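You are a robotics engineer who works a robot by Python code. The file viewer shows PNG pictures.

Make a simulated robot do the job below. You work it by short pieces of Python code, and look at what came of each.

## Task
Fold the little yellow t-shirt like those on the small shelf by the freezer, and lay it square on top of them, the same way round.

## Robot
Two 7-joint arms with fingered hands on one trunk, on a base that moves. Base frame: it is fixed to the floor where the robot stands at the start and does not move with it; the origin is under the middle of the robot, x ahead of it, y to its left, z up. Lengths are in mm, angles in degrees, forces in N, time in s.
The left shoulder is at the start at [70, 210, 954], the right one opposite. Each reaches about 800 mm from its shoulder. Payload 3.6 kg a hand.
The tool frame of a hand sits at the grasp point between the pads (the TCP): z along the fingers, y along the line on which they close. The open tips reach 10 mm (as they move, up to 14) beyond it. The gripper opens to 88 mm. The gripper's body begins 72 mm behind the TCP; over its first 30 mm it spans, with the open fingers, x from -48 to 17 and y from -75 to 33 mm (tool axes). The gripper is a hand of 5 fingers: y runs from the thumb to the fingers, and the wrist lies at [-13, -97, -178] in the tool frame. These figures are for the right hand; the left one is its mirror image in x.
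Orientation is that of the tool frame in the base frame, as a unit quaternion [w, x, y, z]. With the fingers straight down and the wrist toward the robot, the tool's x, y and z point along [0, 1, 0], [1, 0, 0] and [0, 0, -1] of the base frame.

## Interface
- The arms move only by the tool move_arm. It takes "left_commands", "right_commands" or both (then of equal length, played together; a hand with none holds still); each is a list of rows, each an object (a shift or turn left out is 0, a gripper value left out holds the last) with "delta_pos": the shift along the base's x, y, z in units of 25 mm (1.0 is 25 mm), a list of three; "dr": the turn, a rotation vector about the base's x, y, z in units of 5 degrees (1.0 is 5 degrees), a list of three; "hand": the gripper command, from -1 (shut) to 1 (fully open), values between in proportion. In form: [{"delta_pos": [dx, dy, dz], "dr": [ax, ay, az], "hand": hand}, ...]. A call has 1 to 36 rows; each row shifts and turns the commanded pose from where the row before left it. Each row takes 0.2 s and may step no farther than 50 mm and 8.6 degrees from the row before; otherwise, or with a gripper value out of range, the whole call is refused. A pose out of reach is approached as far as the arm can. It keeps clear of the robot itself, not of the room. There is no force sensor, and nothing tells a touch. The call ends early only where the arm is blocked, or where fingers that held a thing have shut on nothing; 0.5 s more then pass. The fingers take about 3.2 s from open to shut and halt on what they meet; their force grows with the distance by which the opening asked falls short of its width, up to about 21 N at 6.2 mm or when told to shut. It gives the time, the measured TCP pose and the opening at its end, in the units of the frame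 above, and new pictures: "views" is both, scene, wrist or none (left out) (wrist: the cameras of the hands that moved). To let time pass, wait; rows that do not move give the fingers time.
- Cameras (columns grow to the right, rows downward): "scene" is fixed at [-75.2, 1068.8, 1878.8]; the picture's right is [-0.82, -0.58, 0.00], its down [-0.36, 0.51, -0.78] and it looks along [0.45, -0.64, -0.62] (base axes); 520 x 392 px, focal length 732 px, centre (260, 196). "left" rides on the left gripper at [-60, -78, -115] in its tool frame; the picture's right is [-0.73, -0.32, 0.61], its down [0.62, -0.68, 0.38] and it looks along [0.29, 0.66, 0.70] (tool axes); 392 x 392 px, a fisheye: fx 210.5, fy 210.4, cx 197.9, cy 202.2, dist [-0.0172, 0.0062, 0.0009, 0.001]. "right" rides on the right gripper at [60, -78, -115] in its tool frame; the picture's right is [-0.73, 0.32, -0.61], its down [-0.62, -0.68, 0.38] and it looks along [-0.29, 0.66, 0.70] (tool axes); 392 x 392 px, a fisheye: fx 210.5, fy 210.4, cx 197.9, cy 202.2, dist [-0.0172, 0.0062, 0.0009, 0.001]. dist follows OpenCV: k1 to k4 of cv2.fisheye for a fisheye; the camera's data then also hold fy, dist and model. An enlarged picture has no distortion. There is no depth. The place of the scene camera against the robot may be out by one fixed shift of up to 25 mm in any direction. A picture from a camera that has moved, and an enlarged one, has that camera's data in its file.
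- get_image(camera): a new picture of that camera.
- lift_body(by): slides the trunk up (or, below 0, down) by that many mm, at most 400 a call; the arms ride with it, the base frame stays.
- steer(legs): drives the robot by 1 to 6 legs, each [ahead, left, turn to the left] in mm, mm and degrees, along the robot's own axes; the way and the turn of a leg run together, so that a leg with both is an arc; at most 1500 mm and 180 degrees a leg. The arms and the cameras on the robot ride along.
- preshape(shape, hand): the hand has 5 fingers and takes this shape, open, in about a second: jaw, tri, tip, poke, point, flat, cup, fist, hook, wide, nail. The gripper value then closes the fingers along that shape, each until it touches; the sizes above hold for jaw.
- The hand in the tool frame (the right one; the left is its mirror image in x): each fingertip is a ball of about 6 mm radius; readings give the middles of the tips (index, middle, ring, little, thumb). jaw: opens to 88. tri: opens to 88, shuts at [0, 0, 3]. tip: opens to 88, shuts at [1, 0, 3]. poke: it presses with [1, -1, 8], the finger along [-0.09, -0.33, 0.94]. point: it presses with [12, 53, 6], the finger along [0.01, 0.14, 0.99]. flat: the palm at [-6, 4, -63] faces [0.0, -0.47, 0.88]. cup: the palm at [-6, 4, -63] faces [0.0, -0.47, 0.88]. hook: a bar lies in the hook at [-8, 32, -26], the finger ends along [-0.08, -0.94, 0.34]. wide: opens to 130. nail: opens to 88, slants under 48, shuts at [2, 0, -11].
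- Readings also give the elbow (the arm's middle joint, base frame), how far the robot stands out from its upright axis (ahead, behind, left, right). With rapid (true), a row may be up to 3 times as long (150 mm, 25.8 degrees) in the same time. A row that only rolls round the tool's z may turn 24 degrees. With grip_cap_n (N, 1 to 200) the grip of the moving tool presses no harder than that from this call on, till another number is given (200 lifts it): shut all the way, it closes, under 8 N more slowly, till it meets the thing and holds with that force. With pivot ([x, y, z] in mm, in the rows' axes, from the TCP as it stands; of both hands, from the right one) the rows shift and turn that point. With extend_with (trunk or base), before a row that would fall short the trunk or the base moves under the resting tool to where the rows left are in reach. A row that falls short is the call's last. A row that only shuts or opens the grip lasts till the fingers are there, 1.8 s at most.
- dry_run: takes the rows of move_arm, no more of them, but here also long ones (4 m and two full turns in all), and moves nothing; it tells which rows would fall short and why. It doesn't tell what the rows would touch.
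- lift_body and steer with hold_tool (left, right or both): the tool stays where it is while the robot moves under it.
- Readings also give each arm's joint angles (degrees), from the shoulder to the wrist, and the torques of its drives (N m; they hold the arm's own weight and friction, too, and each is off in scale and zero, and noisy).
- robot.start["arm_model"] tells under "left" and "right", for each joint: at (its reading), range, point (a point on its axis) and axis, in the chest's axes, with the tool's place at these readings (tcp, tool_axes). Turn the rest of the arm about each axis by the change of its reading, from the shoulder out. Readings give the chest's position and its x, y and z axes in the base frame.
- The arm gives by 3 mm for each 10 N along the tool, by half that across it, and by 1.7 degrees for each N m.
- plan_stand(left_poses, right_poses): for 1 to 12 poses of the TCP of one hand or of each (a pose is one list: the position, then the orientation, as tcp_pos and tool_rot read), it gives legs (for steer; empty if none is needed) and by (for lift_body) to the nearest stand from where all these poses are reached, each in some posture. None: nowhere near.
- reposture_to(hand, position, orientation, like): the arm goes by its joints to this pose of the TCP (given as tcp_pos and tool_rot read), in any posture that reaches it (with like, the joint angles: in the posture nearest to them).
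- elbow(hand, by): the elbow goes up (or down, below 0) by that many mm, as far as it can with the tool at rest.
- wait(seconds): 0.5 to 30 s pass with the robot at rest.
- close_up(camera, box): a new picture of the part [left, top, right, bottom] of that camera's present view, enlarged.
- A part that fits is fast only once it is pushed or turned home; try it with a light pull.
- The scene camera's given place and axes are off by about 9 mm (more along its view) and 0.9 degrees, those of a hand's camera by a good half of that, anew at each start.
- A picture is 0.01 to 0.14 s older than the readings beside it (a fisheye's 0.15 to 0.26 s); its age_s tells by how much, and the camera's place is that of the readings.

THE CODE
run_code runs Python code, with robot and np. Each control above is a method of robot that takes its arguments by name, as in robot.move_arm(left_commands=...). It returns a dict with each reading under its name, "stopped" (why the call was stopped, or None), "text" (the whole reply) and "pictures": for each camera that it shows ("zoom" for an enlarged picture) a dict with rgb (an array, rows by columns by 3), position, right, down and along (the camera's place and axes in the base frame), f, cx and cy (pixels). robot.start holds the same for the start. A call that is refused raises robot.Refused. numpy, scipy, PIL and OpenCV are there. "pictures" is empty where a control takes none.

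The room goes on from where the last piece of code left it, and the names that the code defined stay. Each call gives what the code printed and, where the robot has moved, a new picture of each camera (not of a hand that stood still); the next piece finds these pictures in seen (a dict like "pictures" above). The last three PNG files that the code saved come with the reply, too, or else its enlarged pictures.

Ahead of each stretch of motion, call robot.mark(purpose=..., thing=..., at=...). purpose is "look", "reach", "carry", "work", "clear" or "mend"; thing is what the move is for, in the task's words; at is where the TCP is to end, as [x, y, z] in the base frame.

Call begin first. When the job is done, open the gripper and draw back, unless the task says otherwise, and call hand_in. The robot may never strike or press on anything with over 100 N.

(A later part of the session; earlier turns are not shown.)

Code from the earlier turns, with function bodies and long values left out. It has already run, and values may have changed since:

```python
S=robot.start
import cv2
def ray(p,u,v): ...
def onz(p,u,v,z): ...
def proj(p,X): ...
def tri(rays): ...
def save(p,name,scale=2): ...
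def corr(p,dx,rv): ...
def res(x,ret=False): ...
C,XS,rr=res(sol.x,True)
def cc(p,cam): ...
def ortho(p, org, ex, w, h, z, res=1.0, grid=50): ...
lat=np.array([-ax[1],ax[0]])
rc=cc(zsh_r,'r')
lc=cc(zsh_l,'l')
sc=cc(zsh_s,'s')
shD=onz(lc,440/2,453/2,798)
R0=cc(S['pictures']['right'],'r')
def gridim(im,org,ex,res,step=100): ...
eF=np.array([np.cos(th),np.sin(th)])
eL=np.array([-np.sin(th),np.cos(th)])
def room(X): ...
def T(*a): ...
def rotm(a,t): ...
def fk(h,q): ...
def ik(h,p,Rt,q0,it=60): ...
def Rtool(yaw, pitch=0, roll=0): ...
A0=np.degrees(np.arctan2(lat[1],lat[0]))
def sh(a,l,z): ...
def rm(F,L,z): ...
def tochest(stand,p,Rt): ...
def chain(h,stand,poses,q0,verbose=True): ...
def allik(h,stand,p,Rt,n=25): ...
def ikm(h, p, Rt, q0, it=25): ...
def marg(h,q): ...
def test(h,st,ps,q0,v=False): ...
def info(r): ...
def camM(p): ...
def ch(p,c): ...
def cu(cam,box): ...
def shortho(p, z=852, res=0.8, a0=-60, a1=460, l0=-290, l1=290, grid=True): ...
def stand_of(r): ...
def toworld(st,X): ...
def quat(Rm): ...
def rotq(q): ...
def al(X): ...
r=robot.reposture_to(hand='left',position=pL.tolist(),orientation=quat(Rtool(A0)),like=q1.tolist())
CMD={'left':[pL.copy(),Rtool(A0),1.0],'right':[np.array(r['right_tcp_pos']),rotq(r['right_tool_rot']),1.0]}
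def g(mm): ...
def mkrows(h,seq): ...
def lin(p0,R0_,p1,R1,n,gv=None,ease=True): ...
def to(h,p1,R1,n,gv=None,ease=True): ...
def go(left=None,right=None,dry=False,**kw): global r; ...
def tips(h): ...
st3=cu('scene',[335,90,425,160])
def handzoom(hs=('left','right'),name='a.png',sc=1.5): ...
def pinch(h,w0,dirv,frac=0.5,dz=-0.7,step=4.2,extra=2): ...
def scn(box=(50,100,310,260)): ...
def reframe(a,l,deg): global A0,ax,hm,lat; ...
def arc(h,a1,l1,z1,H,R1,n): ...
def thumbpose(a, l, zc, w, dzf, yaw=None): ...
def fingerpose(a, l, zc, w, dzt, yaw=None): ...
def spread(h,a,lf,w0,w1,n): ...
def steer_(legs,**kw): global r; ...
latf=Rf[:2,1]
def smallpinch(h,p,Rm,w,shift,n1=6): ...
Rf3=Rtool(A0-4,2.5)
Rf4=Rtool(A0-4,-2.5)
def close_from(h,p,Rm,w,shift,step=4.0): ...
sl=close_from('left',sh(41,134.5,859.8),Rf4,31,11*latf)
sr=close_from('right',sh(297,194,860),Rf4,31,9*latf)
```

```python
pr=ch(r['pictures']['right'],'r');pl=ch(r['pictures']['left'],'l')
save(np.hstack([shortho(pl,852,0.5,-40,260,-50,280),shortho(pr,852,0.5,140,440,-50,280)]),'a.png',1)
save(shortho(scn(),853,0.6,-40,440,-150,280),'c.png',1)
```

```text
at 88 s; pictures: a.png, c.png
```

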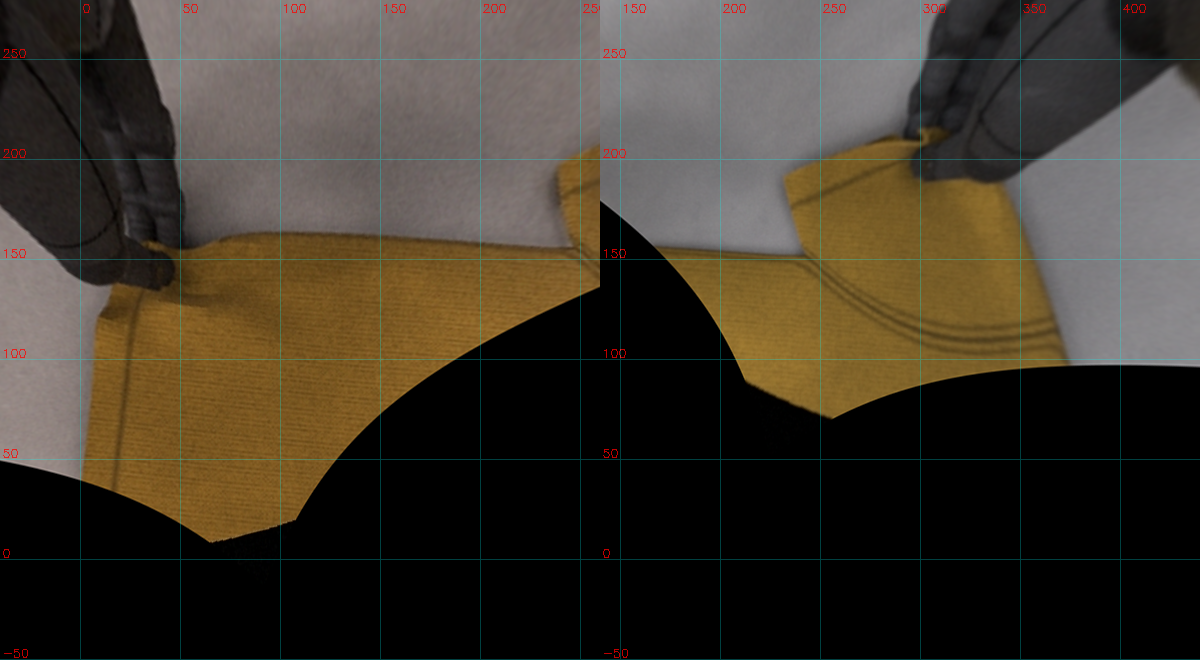

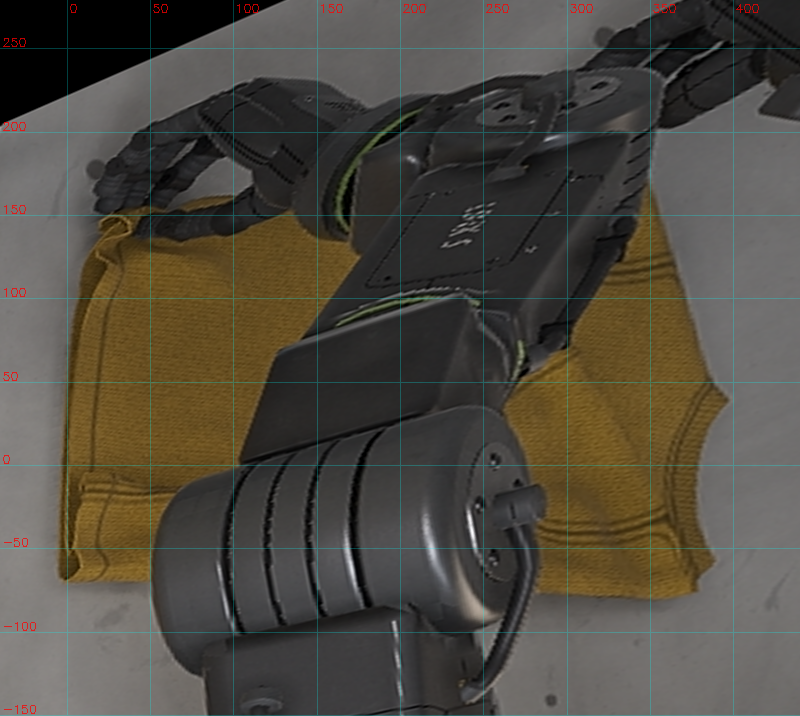

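```python
sl=arc('left',37,56,876,30,Rtool(A0-3,28),16);sr=arc('right',289,-23,881,86,Rtool(A0-3,28),16)
d=robot.dry_run(left_commands=mkrows('left',sl)[0],right_commands=mkrows('right',sr)[0]);print(d['text'][:400])
if d['text'].startswith('every'):
    robot.mark(purpose='work',thing='fold the far side of the t-shirt in',at=sr[-1][0].round().tolist())
    go(sl,sr,views='wrist')
    pr=ch(r['pictures']['right'],'r');pl=ch(r['pictures']['left'],'l')
    handzoom();save(cu('scene',[90,110,250,245]),'b.png',2);save(shortho(scn(),855,0.6,-40,440,-150,200),'c.png',1)
```

```text
right hand would fall short: row 16 (row 16: joint 3, 5 at its end (1 is at the shoulder); short by 18.0 mm and 1.0 degrees; another posture of the arm reaches the last pose; with extend_with the robot looks for a place from which the rows are in reach)
left fingertips at the last pose, as now bent (base frame): [[865.0, 265.0, 880.0], [862.0, 279.0, 881.0], [853.0, 291.0, 881.0], [845.0, 301.0, 8
at 88 s; pictures: scene
```

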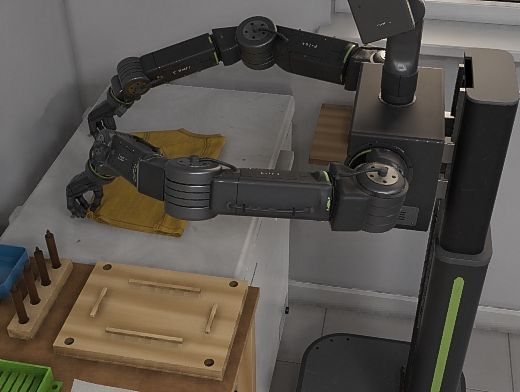

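```python
sl=arc('left',37,56,876,30,Rtool(A0-3,25),16);sr=arc('right',289,-23,881,86,Rtool(A0-3,18),16)
d=robot.dry_run(left_commands=mkrows('left',sl)[0],right_commands=mkrows('right',sr)[0]);print(d['text'][:400])
if d['text'].startswith('every'):
    robot.mark(purpose='work',thing='fold the far side of the t-shirt in',at=sr[-1][0].round().tolist())
    go(sl,sr,views='wrist')
    pr=ch(r['pictures']['right'],'r');pl=ch(r['pictures']['left'],'l')
    handzoom();save(cu('scene',[90,110,250,245]),'b.png',2);save(shortho(scn(),855,0.6,-40,440,-150,200),'c.png',1)
```

```text
every row is in reach
left fingertips at the last pose, as now bent (base frame): [[865.0, 265.0, 880.0], [862.0, 279.0, 881.0], [853.0, 291.0, 881.0], [845.0, 301.0, 891.0], [852.0, 264.0, 876.0]]
right fingertips at the last pose, as now bent (base frame): [[898.0, 14.0, 882.0], [903.0, 0.0, 883.0], [904.0, -14.0, 884.0], [908.0, -27.0, 895.0], [887.0, 5.0, 880.0]]
t 91.5 stopped None base [359.6, -45.5, 24.7] chest [362.0, -47.1, 1084.3]
  left [855.2 266.3 878. ] gap 8.8 q [101, 32, -120, 114, 21, -68, 108] elb [ 647.  159. 1124.]
  right [890.2   5.2 882.7] gap 7.0 q [112, 50, -129, 133, -154, 69, -73] elb [ 581. -624. 1149.]
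   left al [ 37.7  54.5 878. ] err [ 0.7 -1.5  2. ] rot err [ 0.1 -0.  -0.1]
     tips [[-4.7, 7.8, 3.3], [8.6, 8.5, 2.4], [22.8, 5.8, -0.4], [35.4, 6.9, -9.4], [-0.9, -4.5, 0.4]] tau [13.61, -0.67, 5.1, -0.2, -0.71, -0.32, 0.1]
   right al [289.1 -24.2 882.7] err [ 0.1 -1.2  1.7] rot err [-0.   0.1 -0.1]
     tips [[5.5, 7.9, 3.0], [-9.3, 8.0, 2.1], [-23.3, 3.8, -0.2], [-35.8, 4.9, -11.6], [0.1, -4.6, 0.5]] tau [9.63, -2.31, 4.45, -0.06, -0.7, 0.29, 0.01]
at 91 s; pictures: scene, right, left, a.png, b.png, c.png
```

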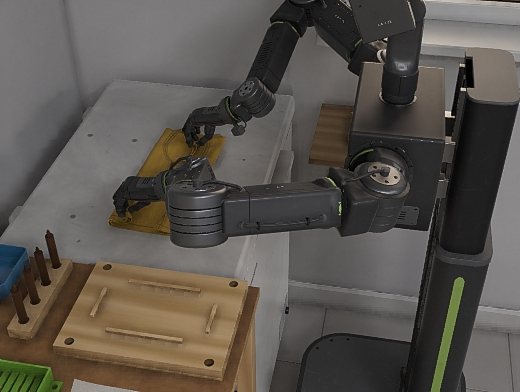

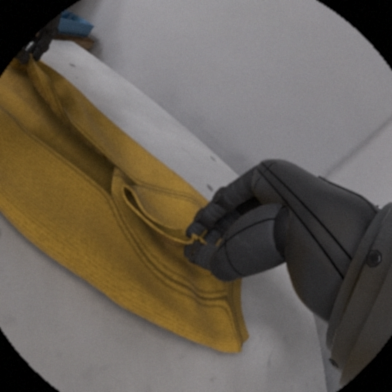

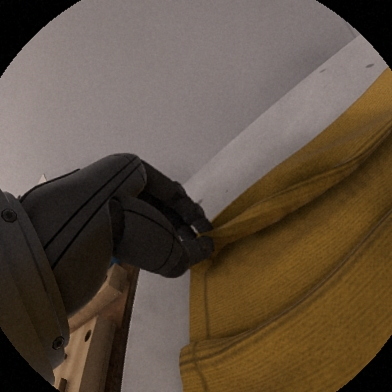

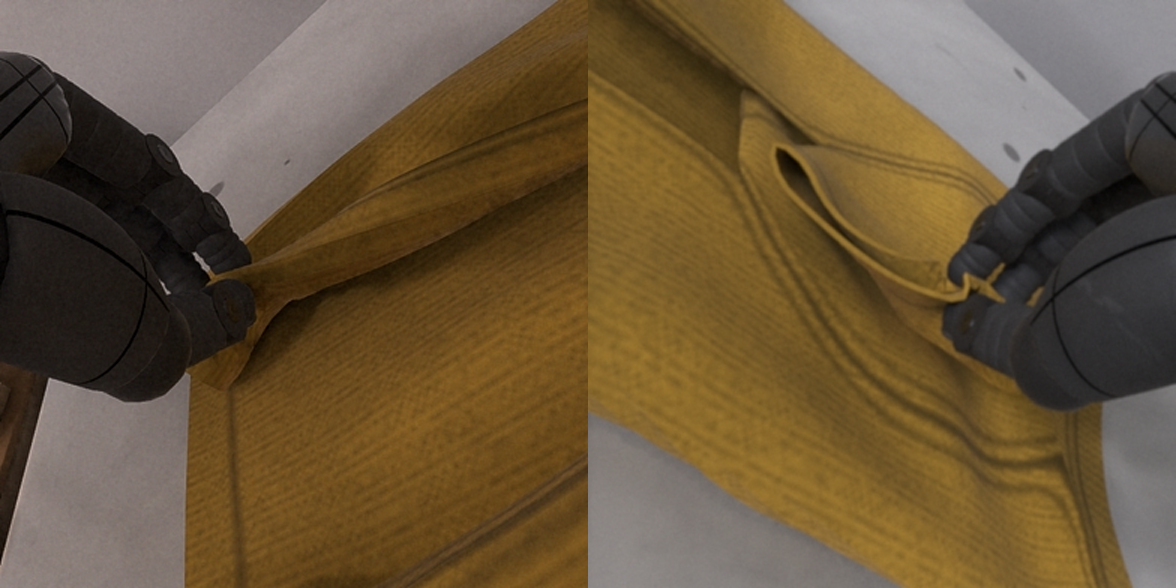

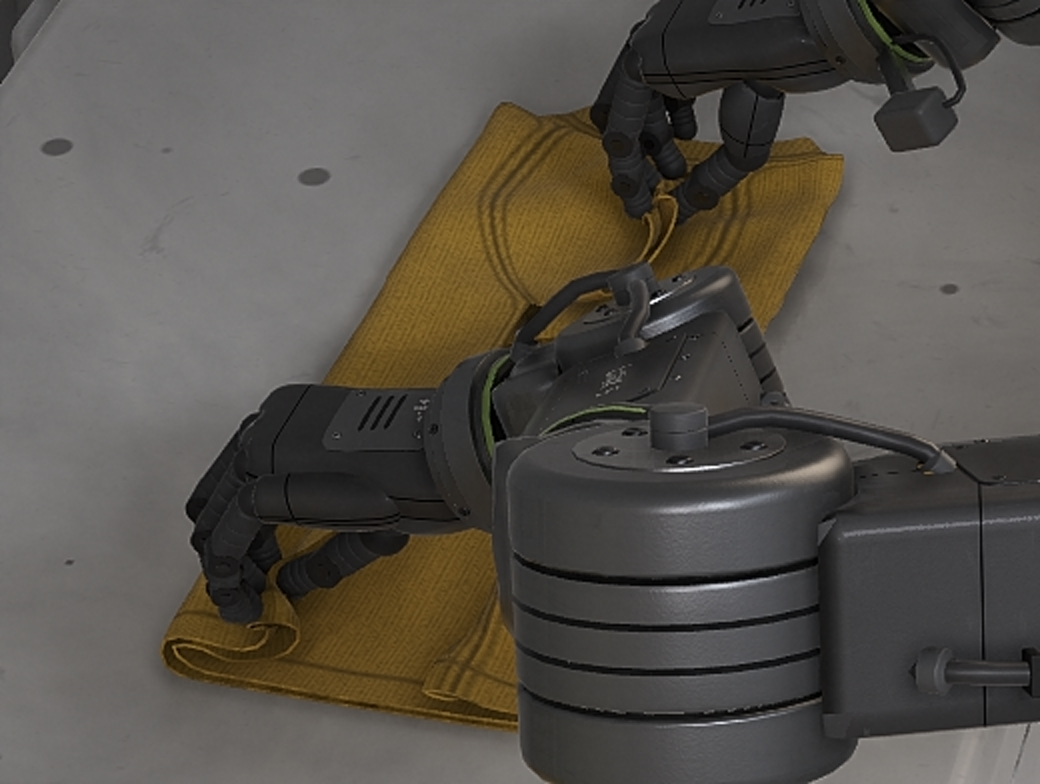

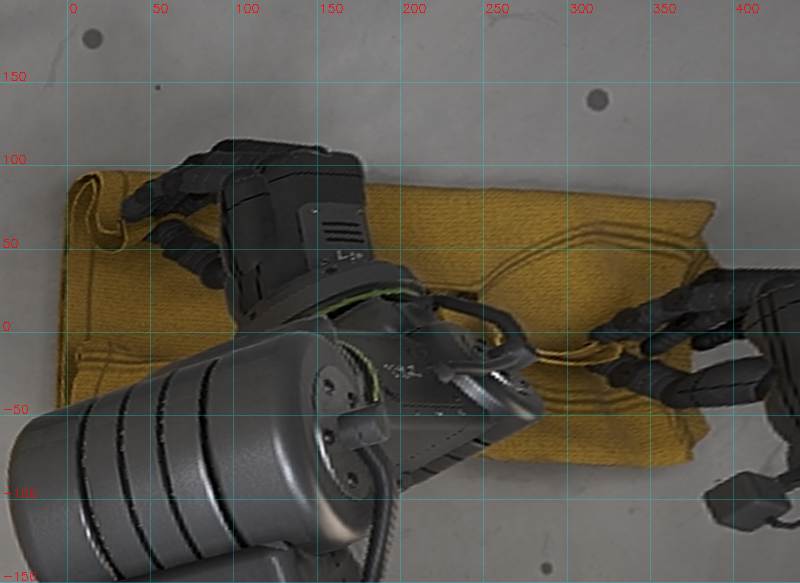

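```python
def room1(X):return np.array([X[:2]@eF,X[:2]@eL,X[2]]).round(1)
for nm,a,b in(('colN',(170,468),(518,543)),('colF',(198,247),(574,441)),('shN',(275,570),(550,566)),('shF',(330,155),(668,373)),('hemN',(238,588),(533,580)),('lowcol',(131,543),(489,573)),('lowshN',(232,648),(515,597)),('lowhem',(190,668),(497,612))):
    X,e=tri([ray(st3,a[0]/2,a[1]/2),ray(lc,b[0]/2,b[1]/2)]);print(nm,room1(X),np.round(e,1))
for z in(826,832):
    print(z,[room1(onz(rc,u/2,v/2,z)).tolist() for u,v in((281,213),(285,400),(285,570),(400,558),(508,520),(505,380))])
    print(z,[room1(onz(st3,u/2,v/2,z)).tolist() for u,v in((275,570),(690,586),(330,155),(735,195))])
    print(z,[room1(onz(sc,u/2,v/2,z)).tolist() for u,v in((735,155),(835,178),(858,240),(860,340))])
```

```text
colN [ 468.3 -561.7  837.7] [0.3 0.3]
colF [ 472.  -664.6  833. ] [0.1 0.1]
shN [ 445.1 -566.4  810. ] [2. 2.]
shF [ 444.3 -680.1  852.2] [0.4 0.4]
hemN [ 450.4 -543.3  819.6] [0.3 0.3]
lowcol [ 476.  -561.6  816.5] [0. 0.]
lowshN [ 453.7 -561.7  790.8] [2.7 2.7]
lowhem [ 459.6 -536.9  801. ] [0.7 0.7]
826 [[446.1, -539.0, 826.0], [346.8, -547.8, 826.0], [272.4, -552.3, 826.0], [270.0, -625.0, 826.0], [280.6, -710.8, 826.0], [358.3, -718.6, 826.0]]
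826 [[442.2, -542.5, 826.0], [350.3, -553.6, 826.0], [445.5, -724.0, 826.0], [348.5, -723.7, 826.0]]
826 [[324.8, -722.5, 826.0], [283.9, -712.1, 826.0], [273.8, -666.2, 826.0], [271.6, -593.2, 826.0]]
832 [[444.5, -535.6, 832.0], [346.7, -544.3, 832.0], [273.6, -548.7, 832.0], [271.2, -620.2, 832.0], [281.5, -704.7, 832.0], [358.0, -712.4, 832.0]]
832 [[441.8, -533.6, 832.0], [350.5, -544.6, 832.0], [445.1, -714.0, 832.0], [348.7, -713.7, 832.0]]
832 [[325.1, -712.5, 832.0], [284.5, -702.1, 832.0], [274.4, -656.5, 832.0], [272.2, -583.9, 832.0]]
at 91 s; pictures: none, as the robot has not moved
```

```python
robot.mark(purpose='clear',thing='far side of the t-shirt',at=sh(289,-15,925).round().tolist())
out={}
for h,pit in(('left',15),('right',8)):
    p,Rm,_=CMD[h];p1=p+np.r_[3*lat,0]
    s=lin(p,Rm,p1,Rm,7,g(38),ease=False);s+=lin(p1,Rm,p1+np.r_[4*lat,45],Rtool(A0-3,pit),5,g(38));out[h]=s
go(out['left'],out['right'],views='wrist')
handzoom();save(cu('scene',[90,110,250,245]),'b.png',2);save(shortho(scn(),856,0.6,-40,440,-150,200),'c.png',1)
```

```text
t 95.3 stopped None base [359.6, -45.5, 24.7] chest [362.0, -47.1, 1083.8]
  left [861.5 269.4 922.4] gap 37.1 q [110, 32, -117, 110, 44, -62, 94] elb [ 639.  156. 1164.]
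  right [897.    8.9 927.4] gap 37.6 q [121, 49, -125, 127, -128, 64, -88] elb [ 569. -622. 1183.]
   left al [ 37.6  61.5 922.4] err [ 0.6 -1.5  1.4] rot err [ 0.  -0.1  0. ]
     tips [[-5.1, 25.5, 3.5], [8.4, 25.1, 2.9], [23.1, 24.6, 0.5], [35.9, 26.9, -10.1], [-0.3, -26.1, 3.3]] tau [14.76, -0.93, 5.29, -1.73, -0.52, 0.02, 0.0]
   right al [288.6 -16.5 927.4] err [-0.4 -0.5  1.4] rot err [ 0.2 -0.1 -0.2]
     tips [[5.1, 25.5, 3.4], [-9.0, 24.9, 3.5], [-22.5, 25.4, -0.1], [-35.6, 26.8, -10.7], [0.1, -26.2, 3.1]] tau [10.6, -3.05, 5.18, -1.37, -0.51, -0.01, -0.12]
at 95 s; pictures: scene, right, left, a.png, b.png, c.png
```

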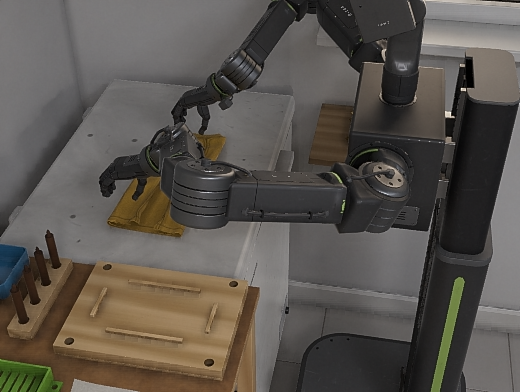

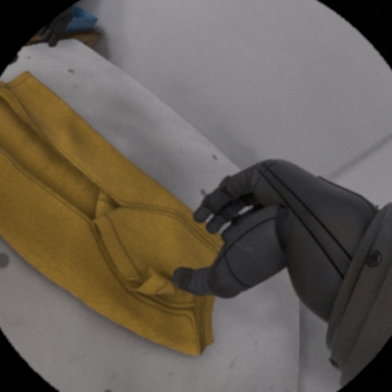

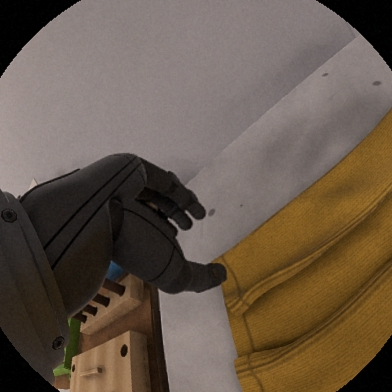

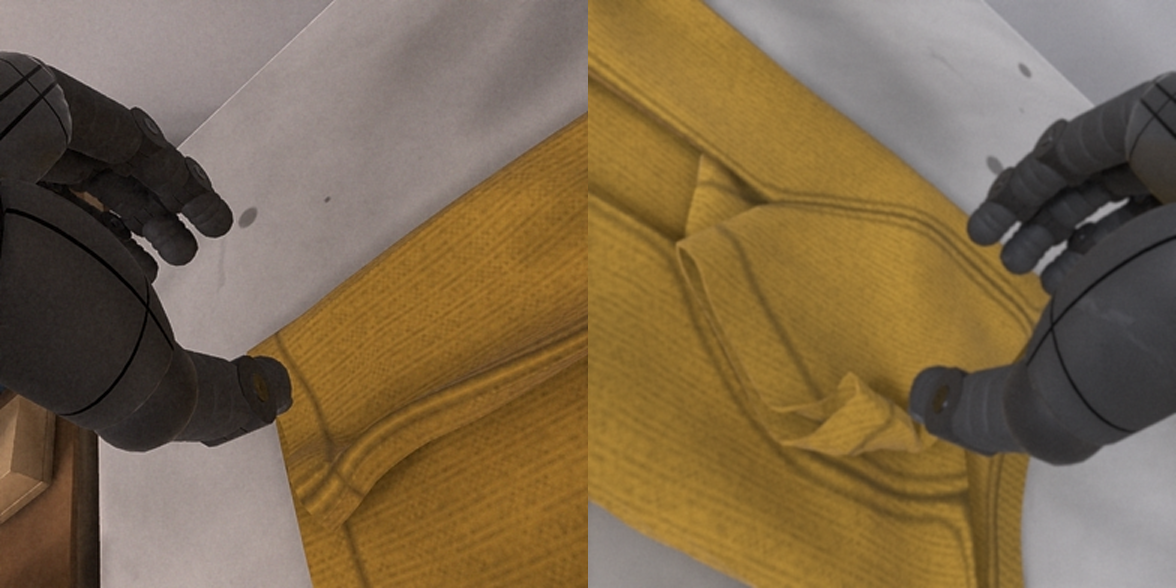

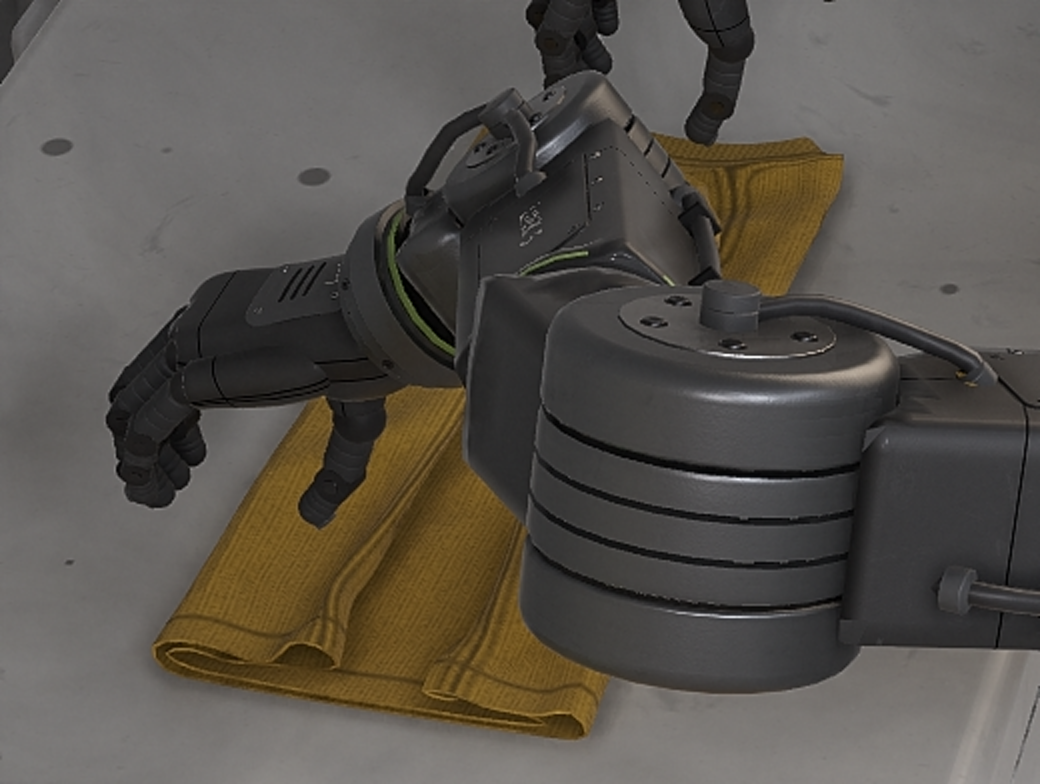

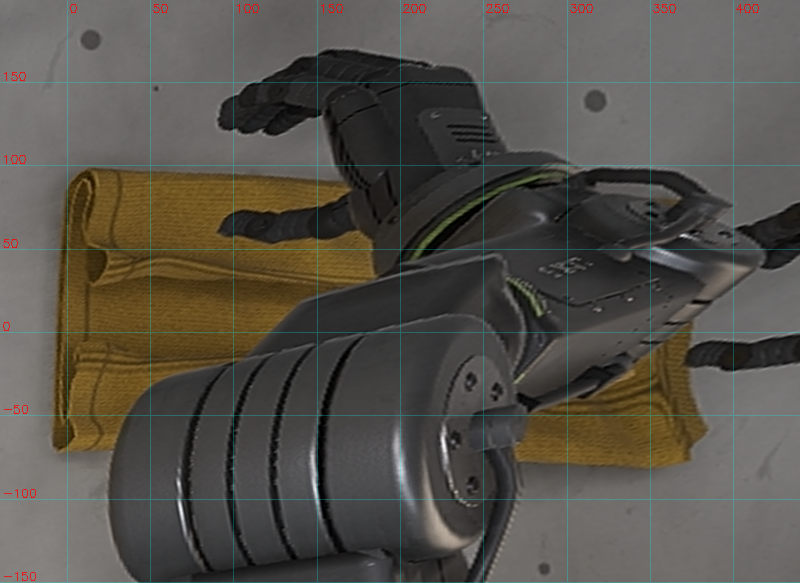

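```python
zsill=cu('scene',[305,5,385,65]);save(zsill,'a.png',2)
def onplane(p,u,v,n,d0):
    o,d=ray(p,u,v);n=np.array(n);return o+d*(d0-o@n)/(d@n)
save(np.hstack([cv2.resize(S['pictures']['right']['rgb'][150:392,230:392],None,fx=4,fy=4,interpolation=cv2.INTER_CUBIC)]),'b.png',1)
pr=ch(r['pictures']['right'],'r');pl=ch(r['pictures']['left'],'l')
save(np.vstack([shortho(pl,857,0.5,-40,440,-110,130),shortho(pr,857,0.5,-40,440,-110,130)]),'c.png',1)
```

```text
at 95 s; pictures: a.png, b.png, c.png
```

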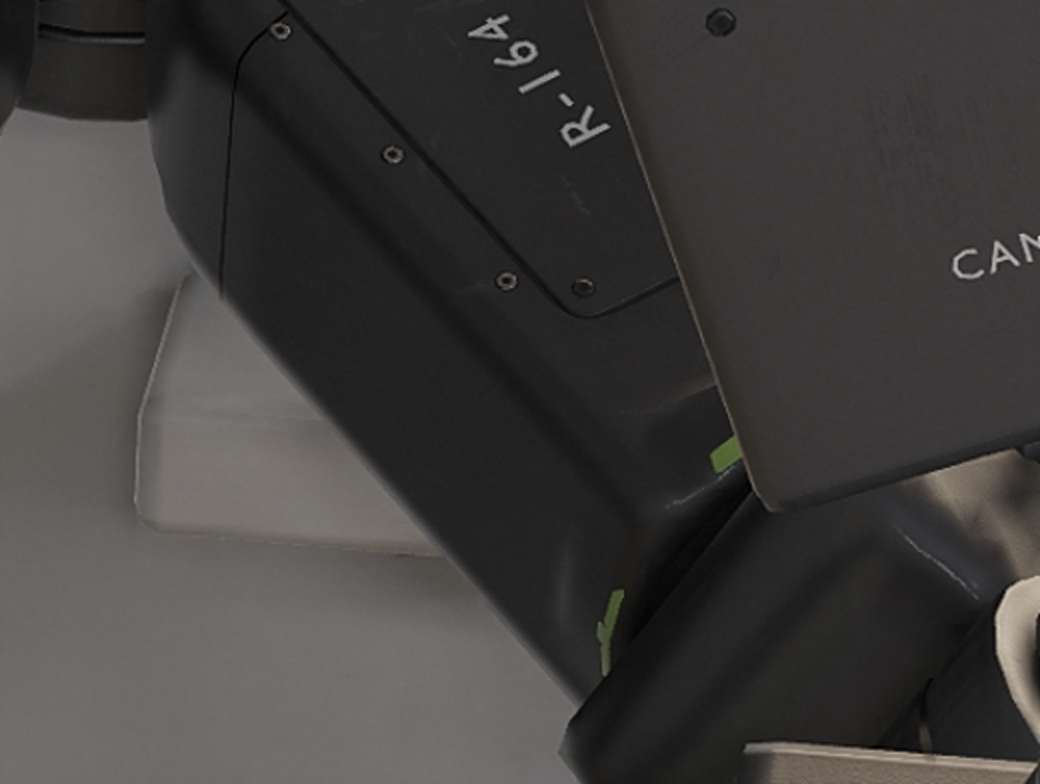

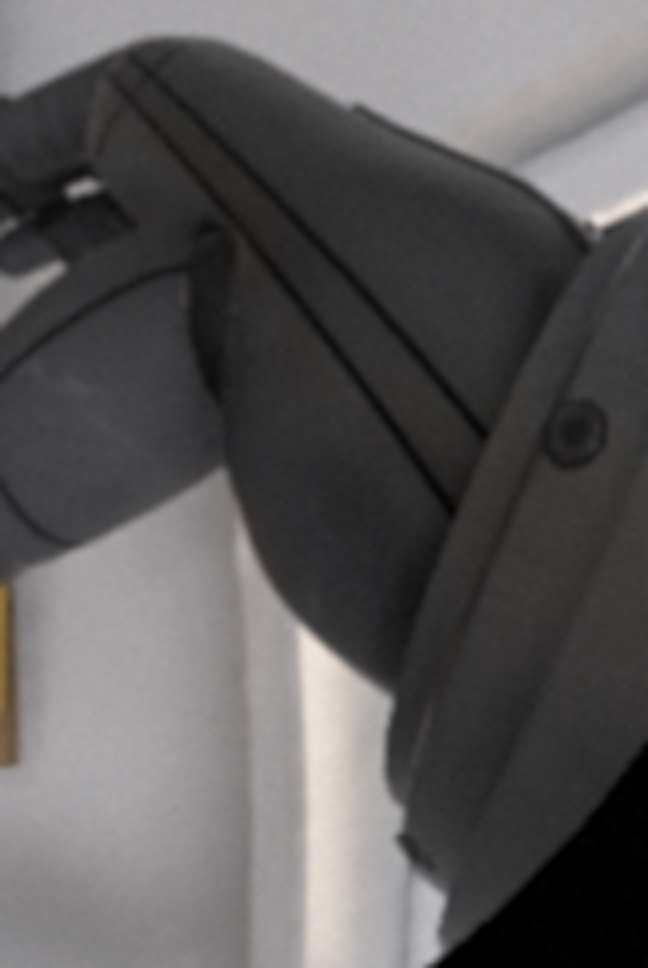

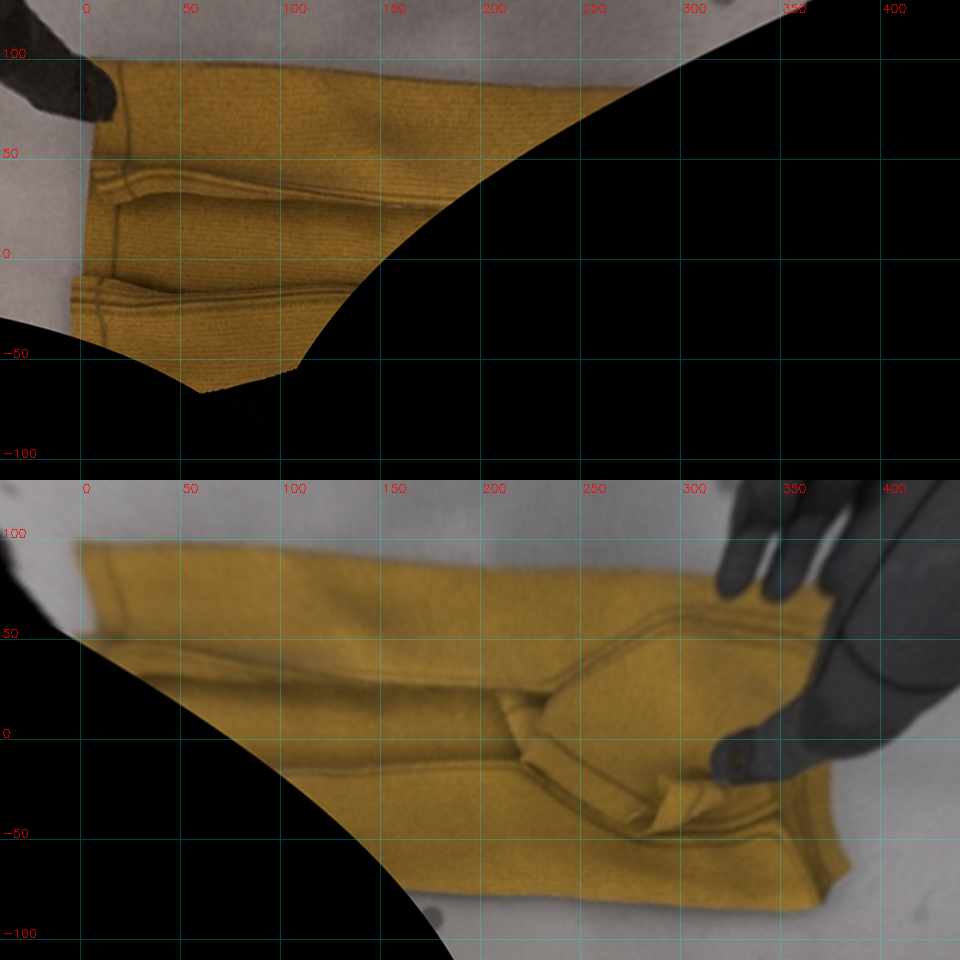

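```python
nL=np.r_[eL,0];nF=np.r_[eF,0]
A=onplane(zsill,188/2,274/2,nL,-753);print('sill top at wall',room1(A))
for u,v in((141,412),(137,520)):print(room1(onplane(zsill,u/2,v/2,nF,room1(A)[0])))
A2=onplane(lc,518/2,55/2,nL,-753);print('left cam',room1(A2))
for u,v in((473,120),(463,184)):print(room1(onplane(lc,u/2,v/2,nF,room1(A2)[0])))
for Lq in(-700,-710,-720):print(Lq,room1(onplane(R0,230+247/4,150+760/4,nL,Lq)),room1(onplane(R0,230+303/4,150+760/4,nL,Lq)),room1(onplane(zsill,137/2,525/2,nL,Lq)),room1(onplane(zsill,141/2,412/2,nL,Lq)))
print('wall by skirting/shelf',room1(XS['shC']),room1(shD))
stn=stand_of(r);qL=np.array(r['left_joint angles']);qR=np.array(r['right_joint angles']);print(stn,room(np.r_[stn[:2],0]))
Ah=A0-2.5
def halfposes(h,l0,yaw0,yaw1,pit):
    return [('h0',sh(15,l0,862),Rtool(Ah+yaw0)),('h1',sh(100,l0-4,980),Rtool(Ah+yaw0*.75+yaw1*.25,pit*.25)),('h2',sh(195,l0-8,1010),Rtool(Ah+(yaw0+yaw1)/2,pit/2)),('h3',sh(290,l0-12,975),Rtool(Ah+yaw0*.25+yaw1*.75,pit*.75)),('h4',sh(360,l0-15,890),Rtool(Ah+yaw1,pit))]
for dL,dh,dz in((0,0,0),(-50,0,0),(0,-12,0),(-40,-12,0),(0,0,70),(-50,0,70),(0,-12,70)):
    c=np.r_[stn[:2],0]+np.r_[eL*dL,0];st=(c[0],c[1],stn[2]+dh,stn[3]+dz)
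    print(dL,dh,dz,'L',test('left',st,halfposes('left',-45,-80,-70,0),qL),test('left',st,halfposes('left',-45,-80,-70,-15),qL),
      'R',test('right',st,halfposes('right',72,75,75,15),[95,10,-100,50,-40,60,120]),test('right',st,halfposes('right',72,75,75,15),[95,10,-100,50,130,-60,-60]),test('right',st,halfposes('right',72,45,45,15),qR))
```

```text
sill top at wall [ 577.6 -753.  1028.5]
[ 577.6 -683.1 1032.1]
[ 577.6 -684.8 1008.3]
left cam [ 579.2 -753.  1027.2]
[ 579.2 -690.9 1032.4]
[ 579.2 -703.8  999.3]
-700 [ 257.8 -700.   998.6] [ 256.6 -700.  1028.3] [ 579.3 -700.   999.6] [ 579.6 -700.  1023.8]
-710 [ 255.6 -710.   993.1] [ 254.4 -710.  1023.7] [ 580.5 -710.   994.5] [ 580.7 -710.  1018.9]
-720 [ 253.3 -720.   987.6] [ 252.1 -720.  1019. ] [ 581.6 -720.   989.5] [ 581.9 -720.  1014. ]
wall by skirting/shelf [ 238.6 -752.9  799.6] [ 558.1 -749.4  798. ]
(362.0, -47.1, np.float64(24.53784178211893), 1083.8) [ 309. -194.    0.]
0 0 0 L [28, 34, 36, 23, 9] [28, 33, 30, 16, 1] R [24, 27, 27, 24, 24] [25, 29, 25, 22, 22] [20, 14, 5, -14, -30]
-50 0 0 L [28, 33, 35, 32, 17] [28, 30, 30, 25, 10] R [14, 24, 30, 29, 30] [15, 30, 27, 27, 28] [17, 18, 11, 1, -12]
0 -12 0 L [20, 29, 32, 31, 24] [20, 29, 30, 31, 17] R [-4, 18, 16, 16, 15] [-4, 18, 16, 15, 15] [2, 3, -6, -26, -40]
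-40 -12 0 L [20, 28, 32, 30, 24] [20, 28, 29, 30, 24] R [-20, 14, 17, 18, 19] [-20, 14, 17, 18, 19] [-4, 5, 1, -17, -32]
0 0 70 L [28, 31, 33, 22, 9] [28, 30, 33, 16, 1] R [22, 29, 34, 30, 27] [23, 36, 32, 28, 24] [23, 20, 9, -9, -2]
-50 0 70 L [28, 31, 32, 29, 16] [28, 30, 31, 25, 9] R [11, 25, 32, 35, 33] [11, 35, 34, 33, 27] [15, 23, 17, 5, -7]
0 -12 70 L [20, 27, 30, 29, 24] [20, 26, 30, 31, 16] R [-11, 22, 21, 19, 16] [-11, 22, 20, 19, 16] [-1, 6, -2, -26, 2]
at 95 s; pictures: none, as the robot has not moved
```

```python
for yw in(80,90):
    print(yw);test('right',stn,halfposes('right',72,yw,yw,15),[95,10,-100,50,-40,60,120],v=True);test('right',stn,halfposes('right',72,yw,yw,15),[95,10,-100,50,130,-60,-60],v=True)
test('left',stn,halfposes('left',-45,-82,-70,-12),qL,v=True)
pT=sh(110,72,975);RT=Rtool(Ah+85)
for seed in([95,10,-100,50,-40,60,120],[95,10,-100,50,130,-60,-60]):
    q1,e,_=ikm('right',*tochest(stn,pT,RT),seed);print(q1.round(),e)
    for s in np.linspace(0,1,9):
        x,Rm,P_,_=fk('right',qR+(q1-qR)*s);print('   ',al(toworld(stn,x)).round(),'cam',al(toworld(stn,x+Rm@[60,-78,-115])).round(),'wrist',al(toworld(stn,P_[5])).round(),'elb',room(toworld(stn,P_[3])))
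```

```text
80
   right h0 0.1 [94, 0, -111, 51, -48, 47, 137] [ 684. -381. 1098.]
   right h1 0.2 [107, 18, -107, 66, -44, 53, 138] [ 667. -473. 1163.]
   right h2 0.0 [109, 33, -105, 72, -41, 58, 130] [ 638. -547. 1164.]
   right h3 0.0 [104, 45, -104, 73, -38, 61, 117] [ 607. -603. 1133.]
   right h4 0.0 [92, 51, -103, 67, -32, 62, 99] [ 591. -626. 1085.]
   right h0 0.0 [92, 1, -107, 51, 126, -48, -41] [ 684. -384. 1089.]
   right h1 0.2 [104, 19, -102, 66, 130, -55, -40] [ 669. -476. 1151.]
   right h2 0.0 [105, 33, -99, 72, 133, -60, -47] [ 640. -549. 1151.]
   right h3 0.0 [99, 46, -97, 73, 136, -63, -60] [ 608. -605. 1119.]
   right h4 0.0 [87, 52, -94, 67, 141, -64, -78] [ 589. -627. 1070.]
90
   right h0 0.0 [91, -3, -107, 41, -45, 57, 122] [ 682. -362. 1083.]
   right h1 0.0 [104, 15, -104, 58, -40, 62, 125] [ 673. -457. 1151.]
   right h2 0.0 [107, 29, -105, 64, -35, 67, 118] [ 648. -529. 1161.]
   right h3 0.1 [104, 40, -108, 65, -30, 70, 105] [ 623. -582. 1138.]
   right h4 0.1 [94, 45, -110, 57, -24, 73, 88] [ 614. -601. 1093.]
   right h0 0.0 [90, -3, -102, 41, 130, -58, -56] [ 682. -364. 1077.]
   right h1 0.0 [101, 15, -99, 58, 134, -64, -53] [ 675. -459. 1140.]
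   right h2 0.0 [104, 29, -98, 64, 139, -69, -60] [ 650. -531. 1148.]
   right h3 0.0 [100, 41, -99, 65, 143, -72, -72] [ 624. -585. 1123.]
   right h4 0.0 [89, 46, -98, 57, 147, -75, -88] [ 611. -604. 1075.]
   left h0 0.1 [104, 45, -117, 104, 123, -41, -44] [ 609.  215. 1129.]
   left h1 0.2 [118, 32, -113, 101, 127, -48, -25] [ 626.  153. 1205.]
   left h2 0.0 [121, 14, -111, 89, 129, -49, -14] [ 643.   62. 1234.]
   left h3 0.0 [117, -5, -111, 74, 126, -50, -6] [ 653.  -37. 1213.]
   left h4 0.2 [102, -20, -109, 55, 114, -53, -1] [ 652. -116. 1134.]
[ 106.   15. -109.   60.  -42.   60.  130.] 0.28200505992818414
    [289. -18. 930.] cam [ 224. -108. 1032.] wrist [ 295. -140. 1092.] elb [ 571. -622. 1184.]
    [271.   8. 931.] cam [ 219.  -43. 1063.] wrist [ 286. -105. 1099.] elb [ 587. -605. 1186.]
    [255.  37. 936.] cam [ 236.   15. 1085.] wrist [ 277.  -72. 1107.] elb [ 603. -586. 1187.]
    [243.  64. 943.] cam [ 267.   54. 1092.] wrist [ 266.  -41. 1115.] elb [ 618. -567. 1186.]
    [232.  83. 947.] cam [ 294.   67. 1084.] wrist [ 254.  -13. 1124.] elb [ 632. -546. 1184.]
    [218.  92. 948.] cam [ 302.   56. 1068.] wrist [ 242.   12. 1133.] elb [ 644. -525. 1180.]
    [194.  90. 949.] cam [ 281.   31. 1057.] wrist [ 230.   35. 1141.] elb [ 654. -503. 1175.]
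    [157.  81. 956.] cam [ 236.    9. 1063.] wrist [ 219.   55. 1148.] elb [ 663. -481. 1169.]
    [110.  72. 975.] cam [ 180.    2. 1090.] wrist [ 208.   72. 1153.] elb [ 670. -458. 1162.]
[ 103.   16. -102.   60.  131.  -62.  -47.] 0.19361071256149995
    [289. -18. 930.] cam [ 224. -108. 1032.] wrist [ 295. -140. 1092.] elb [ 571. -622. 1184.]
    [207. -47. 922.] cam [ 196.  -78. 1070.] wrist [ 285. -105. 1100.] elb [ 588. -605. 1185.]
    [124. -38. 978.] cam [ 188.  -25. 1114.] wrist [ 274.  -72. 1110.] elb [ 604. -587. 1184.]
    [  80.   23. 1061.] cam [ 208.   37. 1140.] wrist [ 263.  -42. 1120.] elb [ 619. -568. 1181.]
    [  93.  114. 1117.] cam [ 241.   83. 1132.] wrist [ 250.  -14. 1129.] elb [ 633. -548. 1177.]
    [ 143.  188. 1110.] cam [ 262.   96. 1096.] wrist [ 239.   11. 1138.] elb [ 646. -527. 1172.]
    [ 179.  206. 1049.] cam [ 254.   74. 1060.] wrist [ 227.   34. 1145.] elb [ 656. -506. 1165.]
    [166. 158. 984.] cam [ 218.   35. 1054.] wrist [ 217.   54. 1150.] elb [ 666. -484. 1157.]
    [110.  72. 975.] cam [ 180.    2. 1090.] wrist [ 208.   72. 1153.] elb [ 673. -461. 1148.]
at 95 s; pictures: none, as the robot has not moved
```

```python
robot.mark(purpose='reach',thing='hem of the t-shirt',at=sh(7,-46,895).round().tolist())
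RLh=Rtool(Ah-85,6)
sl=to('left',sh(7,-46,895),RLh,13,g(30))
d=robot.dry_run(left_commands=mkrows('left',sl)[0]);print(d['text'][:200])
go(sl)
pT=sh(70,74,945);RRh=Rtool(Ah+86,-6)
q1,e,_=ikm('right',*tochest(stand_of(r),pT,RRh),[95,10,-100,50,-40,60,120]);print(q1.round(),e)
robot.mark(purpose='reach',thing='hem of the t-shirt',at=pT.round().tolist())
r=robot.reposture_to(hand='right',position=pT.tolist(),orientation=quat(RRh),like=q1.tolist());info(r)
CMD['right']=[pT.copy(),RRh,CMD['right'][2]]
pr=ch(robot.get_image(camera='right')['pictures']['right'],'r');pl=ch(robot.get_image(camera='left')['pictures']['left'],'l')
save(np.hstack([shortho(pl,856,0.4,-60,160,-110,130),shortho(pr,856,0.4,-60,160,-110,130)]),'c.png',1)
```

```text
every row is in reach
left fingertips at the last pose, as now bent (base frame): [[757.0, 226.0, 895.0], [770.0, 233.0, 896.0], [782.0, 239.0, 899.0], [794.0, 245.0, 909.0], [738.0, 273.0, 891.0]]
t 98.5 stopped None base [359.6, -45.5, 24.7] chest [361.7, -46.8, 1083.4]
  left [750.3 251.1 896.6] gap 28.2 q [100, 51, -107, 104, 127, -47, -51] elb [ 589.  238. 1113.]
  right [896.9   8.6 927.6] gap 37.6 q [122, 50, -125, 127, -128, 64, -88] elb [ 569. -623. 1183.]
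   left al [  7.1 -47.  896.6] err [ 0.1 -1.   1.6] rot err [-0.3 -0.1  0. ]
     tips [[-5.2, 21.2, 4.3], [9.5, 20.8, 3.4], [22.8, 21.0, -0.8], [36.3, 22.4, -10.9], [0.1, -21.1, 3.1]] tau [13.31, -1.23, 5.6, -0.64, 0.36, 0.2, -0.02]
[ 104.    4. -111.   50.  -43.   62.  131.] 0.018730929587576134
t 102.8 stopped None base [359.6, -45.5, 24.7] chest [361.9, -45.5, 1084.2]
  left [750.1 252.1 896.6] gap 28.2 q [100, 51, -107, 104, 127, -47, -51] elb [ 588.  238. 1114.]
  right [886.3 245.3 944.7] gap 37.6 q [104, 5, -109, 51, -46, 63, 132] elb [ 677. -405. 1148.]
at 103 s; pictures: scene, right, left, c.png
```

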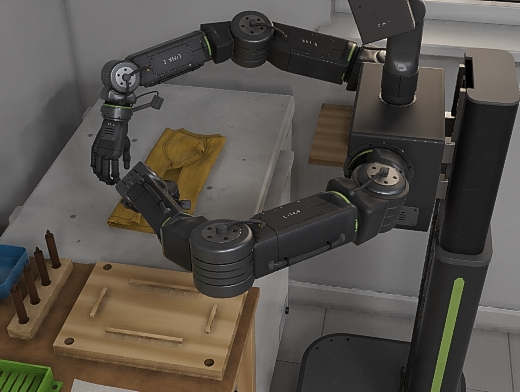

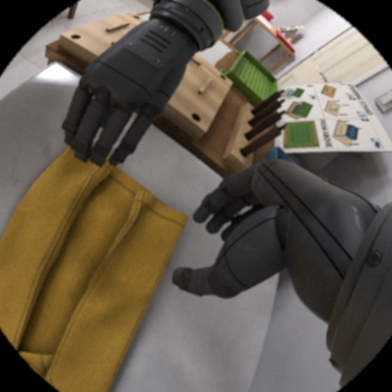

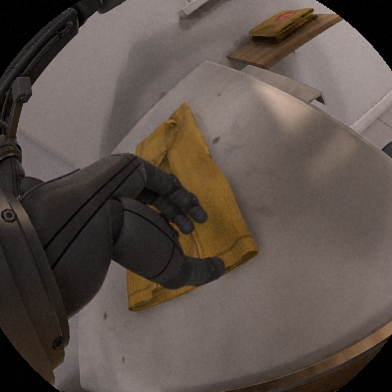

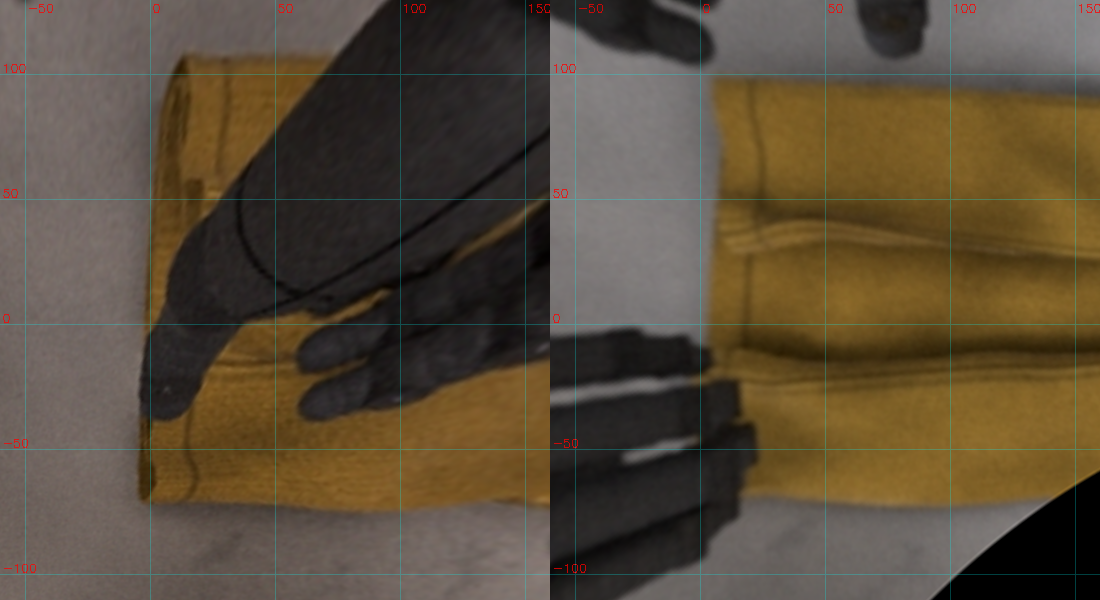

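```python
CMD['left'][0]=CMD['left'][0]+np.r_[-1.0*lat,1.6]
s=scn((100,115,240,240));save(s,'a.png',2);save(shortho(s,857,0.45,-40,440,-120,140),'b.png',1)
save(cu('left',[235,0,335,70]),'c.png',2)
```

```text
at 103 s; pictures: a.png, b.png, c.png
```

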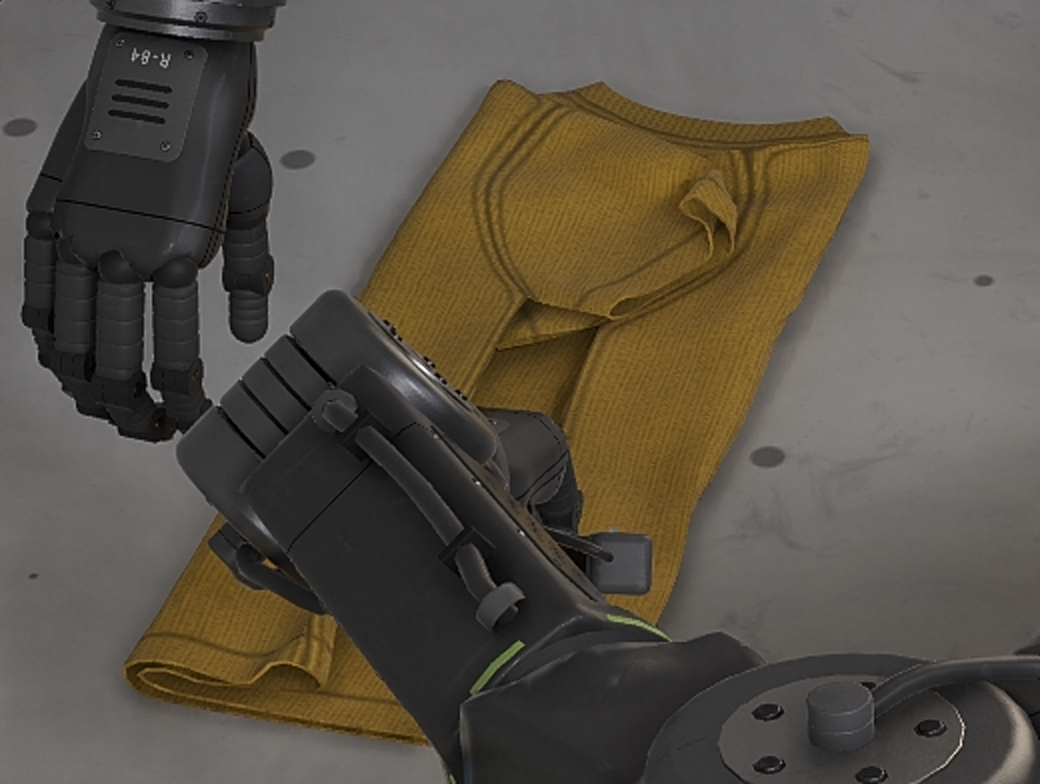

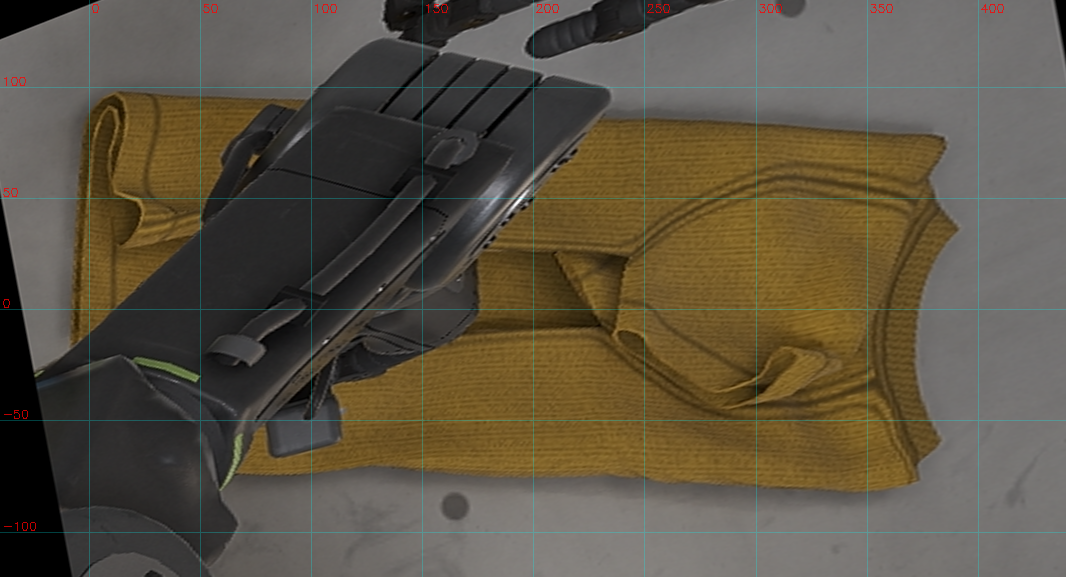

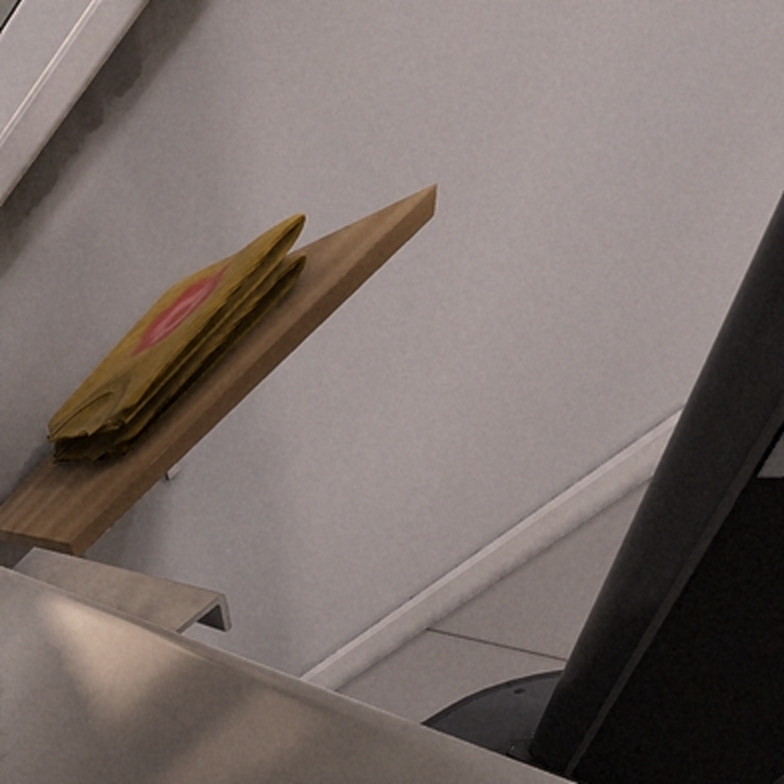

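```python
RRh=Rtool(Ah+86,-4.5);RLh=Rtool(Ah-85,5.5)
pl0=sh(9,-47,860);pr0=sh(18,72,860)
sl=to('left',pl0+[0,0,22],RLh,6,g(31))+lin(pl0+[0,0,22],RLh,pl0,RLh,4,g(31))
sr=to('right',pr0+[0,0,22],RRh,6,g(31))+lin(pr0+[0,0,22],RRh,pr0,RRh,4,g(31))
d=robot.dry_run(left_commands=mkrows('left',sl)[0],right_commands=mkrows('right',sr)[0]);print(d['text'][:400])
if d['text'].startswith('every'):
    robot.mark(purpose='reach',thing='hem of the t-shirt',at=pr0.round().tolist())
    go(sl,sr,views='wrist');handzoom();save(cu('scene',[95,165,195,245]),'b.png',2)
```

```text
every row is in reach
left fingertips at the last pose, as now bent (base frame): [[756.0, 228.0, 858.0], [769.0, 234.0, 859.0], [781.0, 241.0, 862.0], [793.0, 246.0, 872.0], [741.0, 267.0, 855.0]]
right fingertips at the last pose, as now bent (base frame): [[850.0, 313.0, 855.0], [863.0, 318.0, 855.0], [876.0, 322.0, 858.0], [888.0, 329.0, 868.0], [871.0, 267.0, 859.0]]
t 105.4 stopped None base [359.6, -45.5, 24.7] chest [360.7, -45.9, 1084.2]
  left [750.5 250.1 862.5] gap 30.3 q [97, 50, -109, 103, 125, -44, -53] elb [ 595.  233. 1102.]
  right [862.  291.3 861.8] gap 31.8 q [90, -2, -101, 44, -58, 58, 133] elb [ 681. -365. 1081.]
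   left al [  8.1 -47.2 862.5] err [-0.9 -0.2  2.5] rot err [-0.3 -0.   0.2]
     tips [[-5.2, 21.2, 4.3], [8.8, 22.4, 2.9], [22.8, 21.0, -0.8], [36.3, 22.4, -10.9], [-0.3, -22.7, 3.1]] tau [10.64, -1.26, 3.35, -0.29, 0.02, 0.17, -0.08]
   right al [ 17.9  71.3 861.8] err [-0.1 -0.7  1.8] rot err [ 0.1  0.2 -0.2]
     tips [[5.3, 22.1, 2.8], [-9.5, 22.7, 2.3], [-22.6, 22.5, 0.6], [-35.4, 24.1, -10.4], [0.5, -21.6, 2.0]] tau [13.84, 0.41, 3.29, -0.28, -0.09, 0.02, -0.05]
at 106 s; pictures: scene, right, left, a.png, b.png
```

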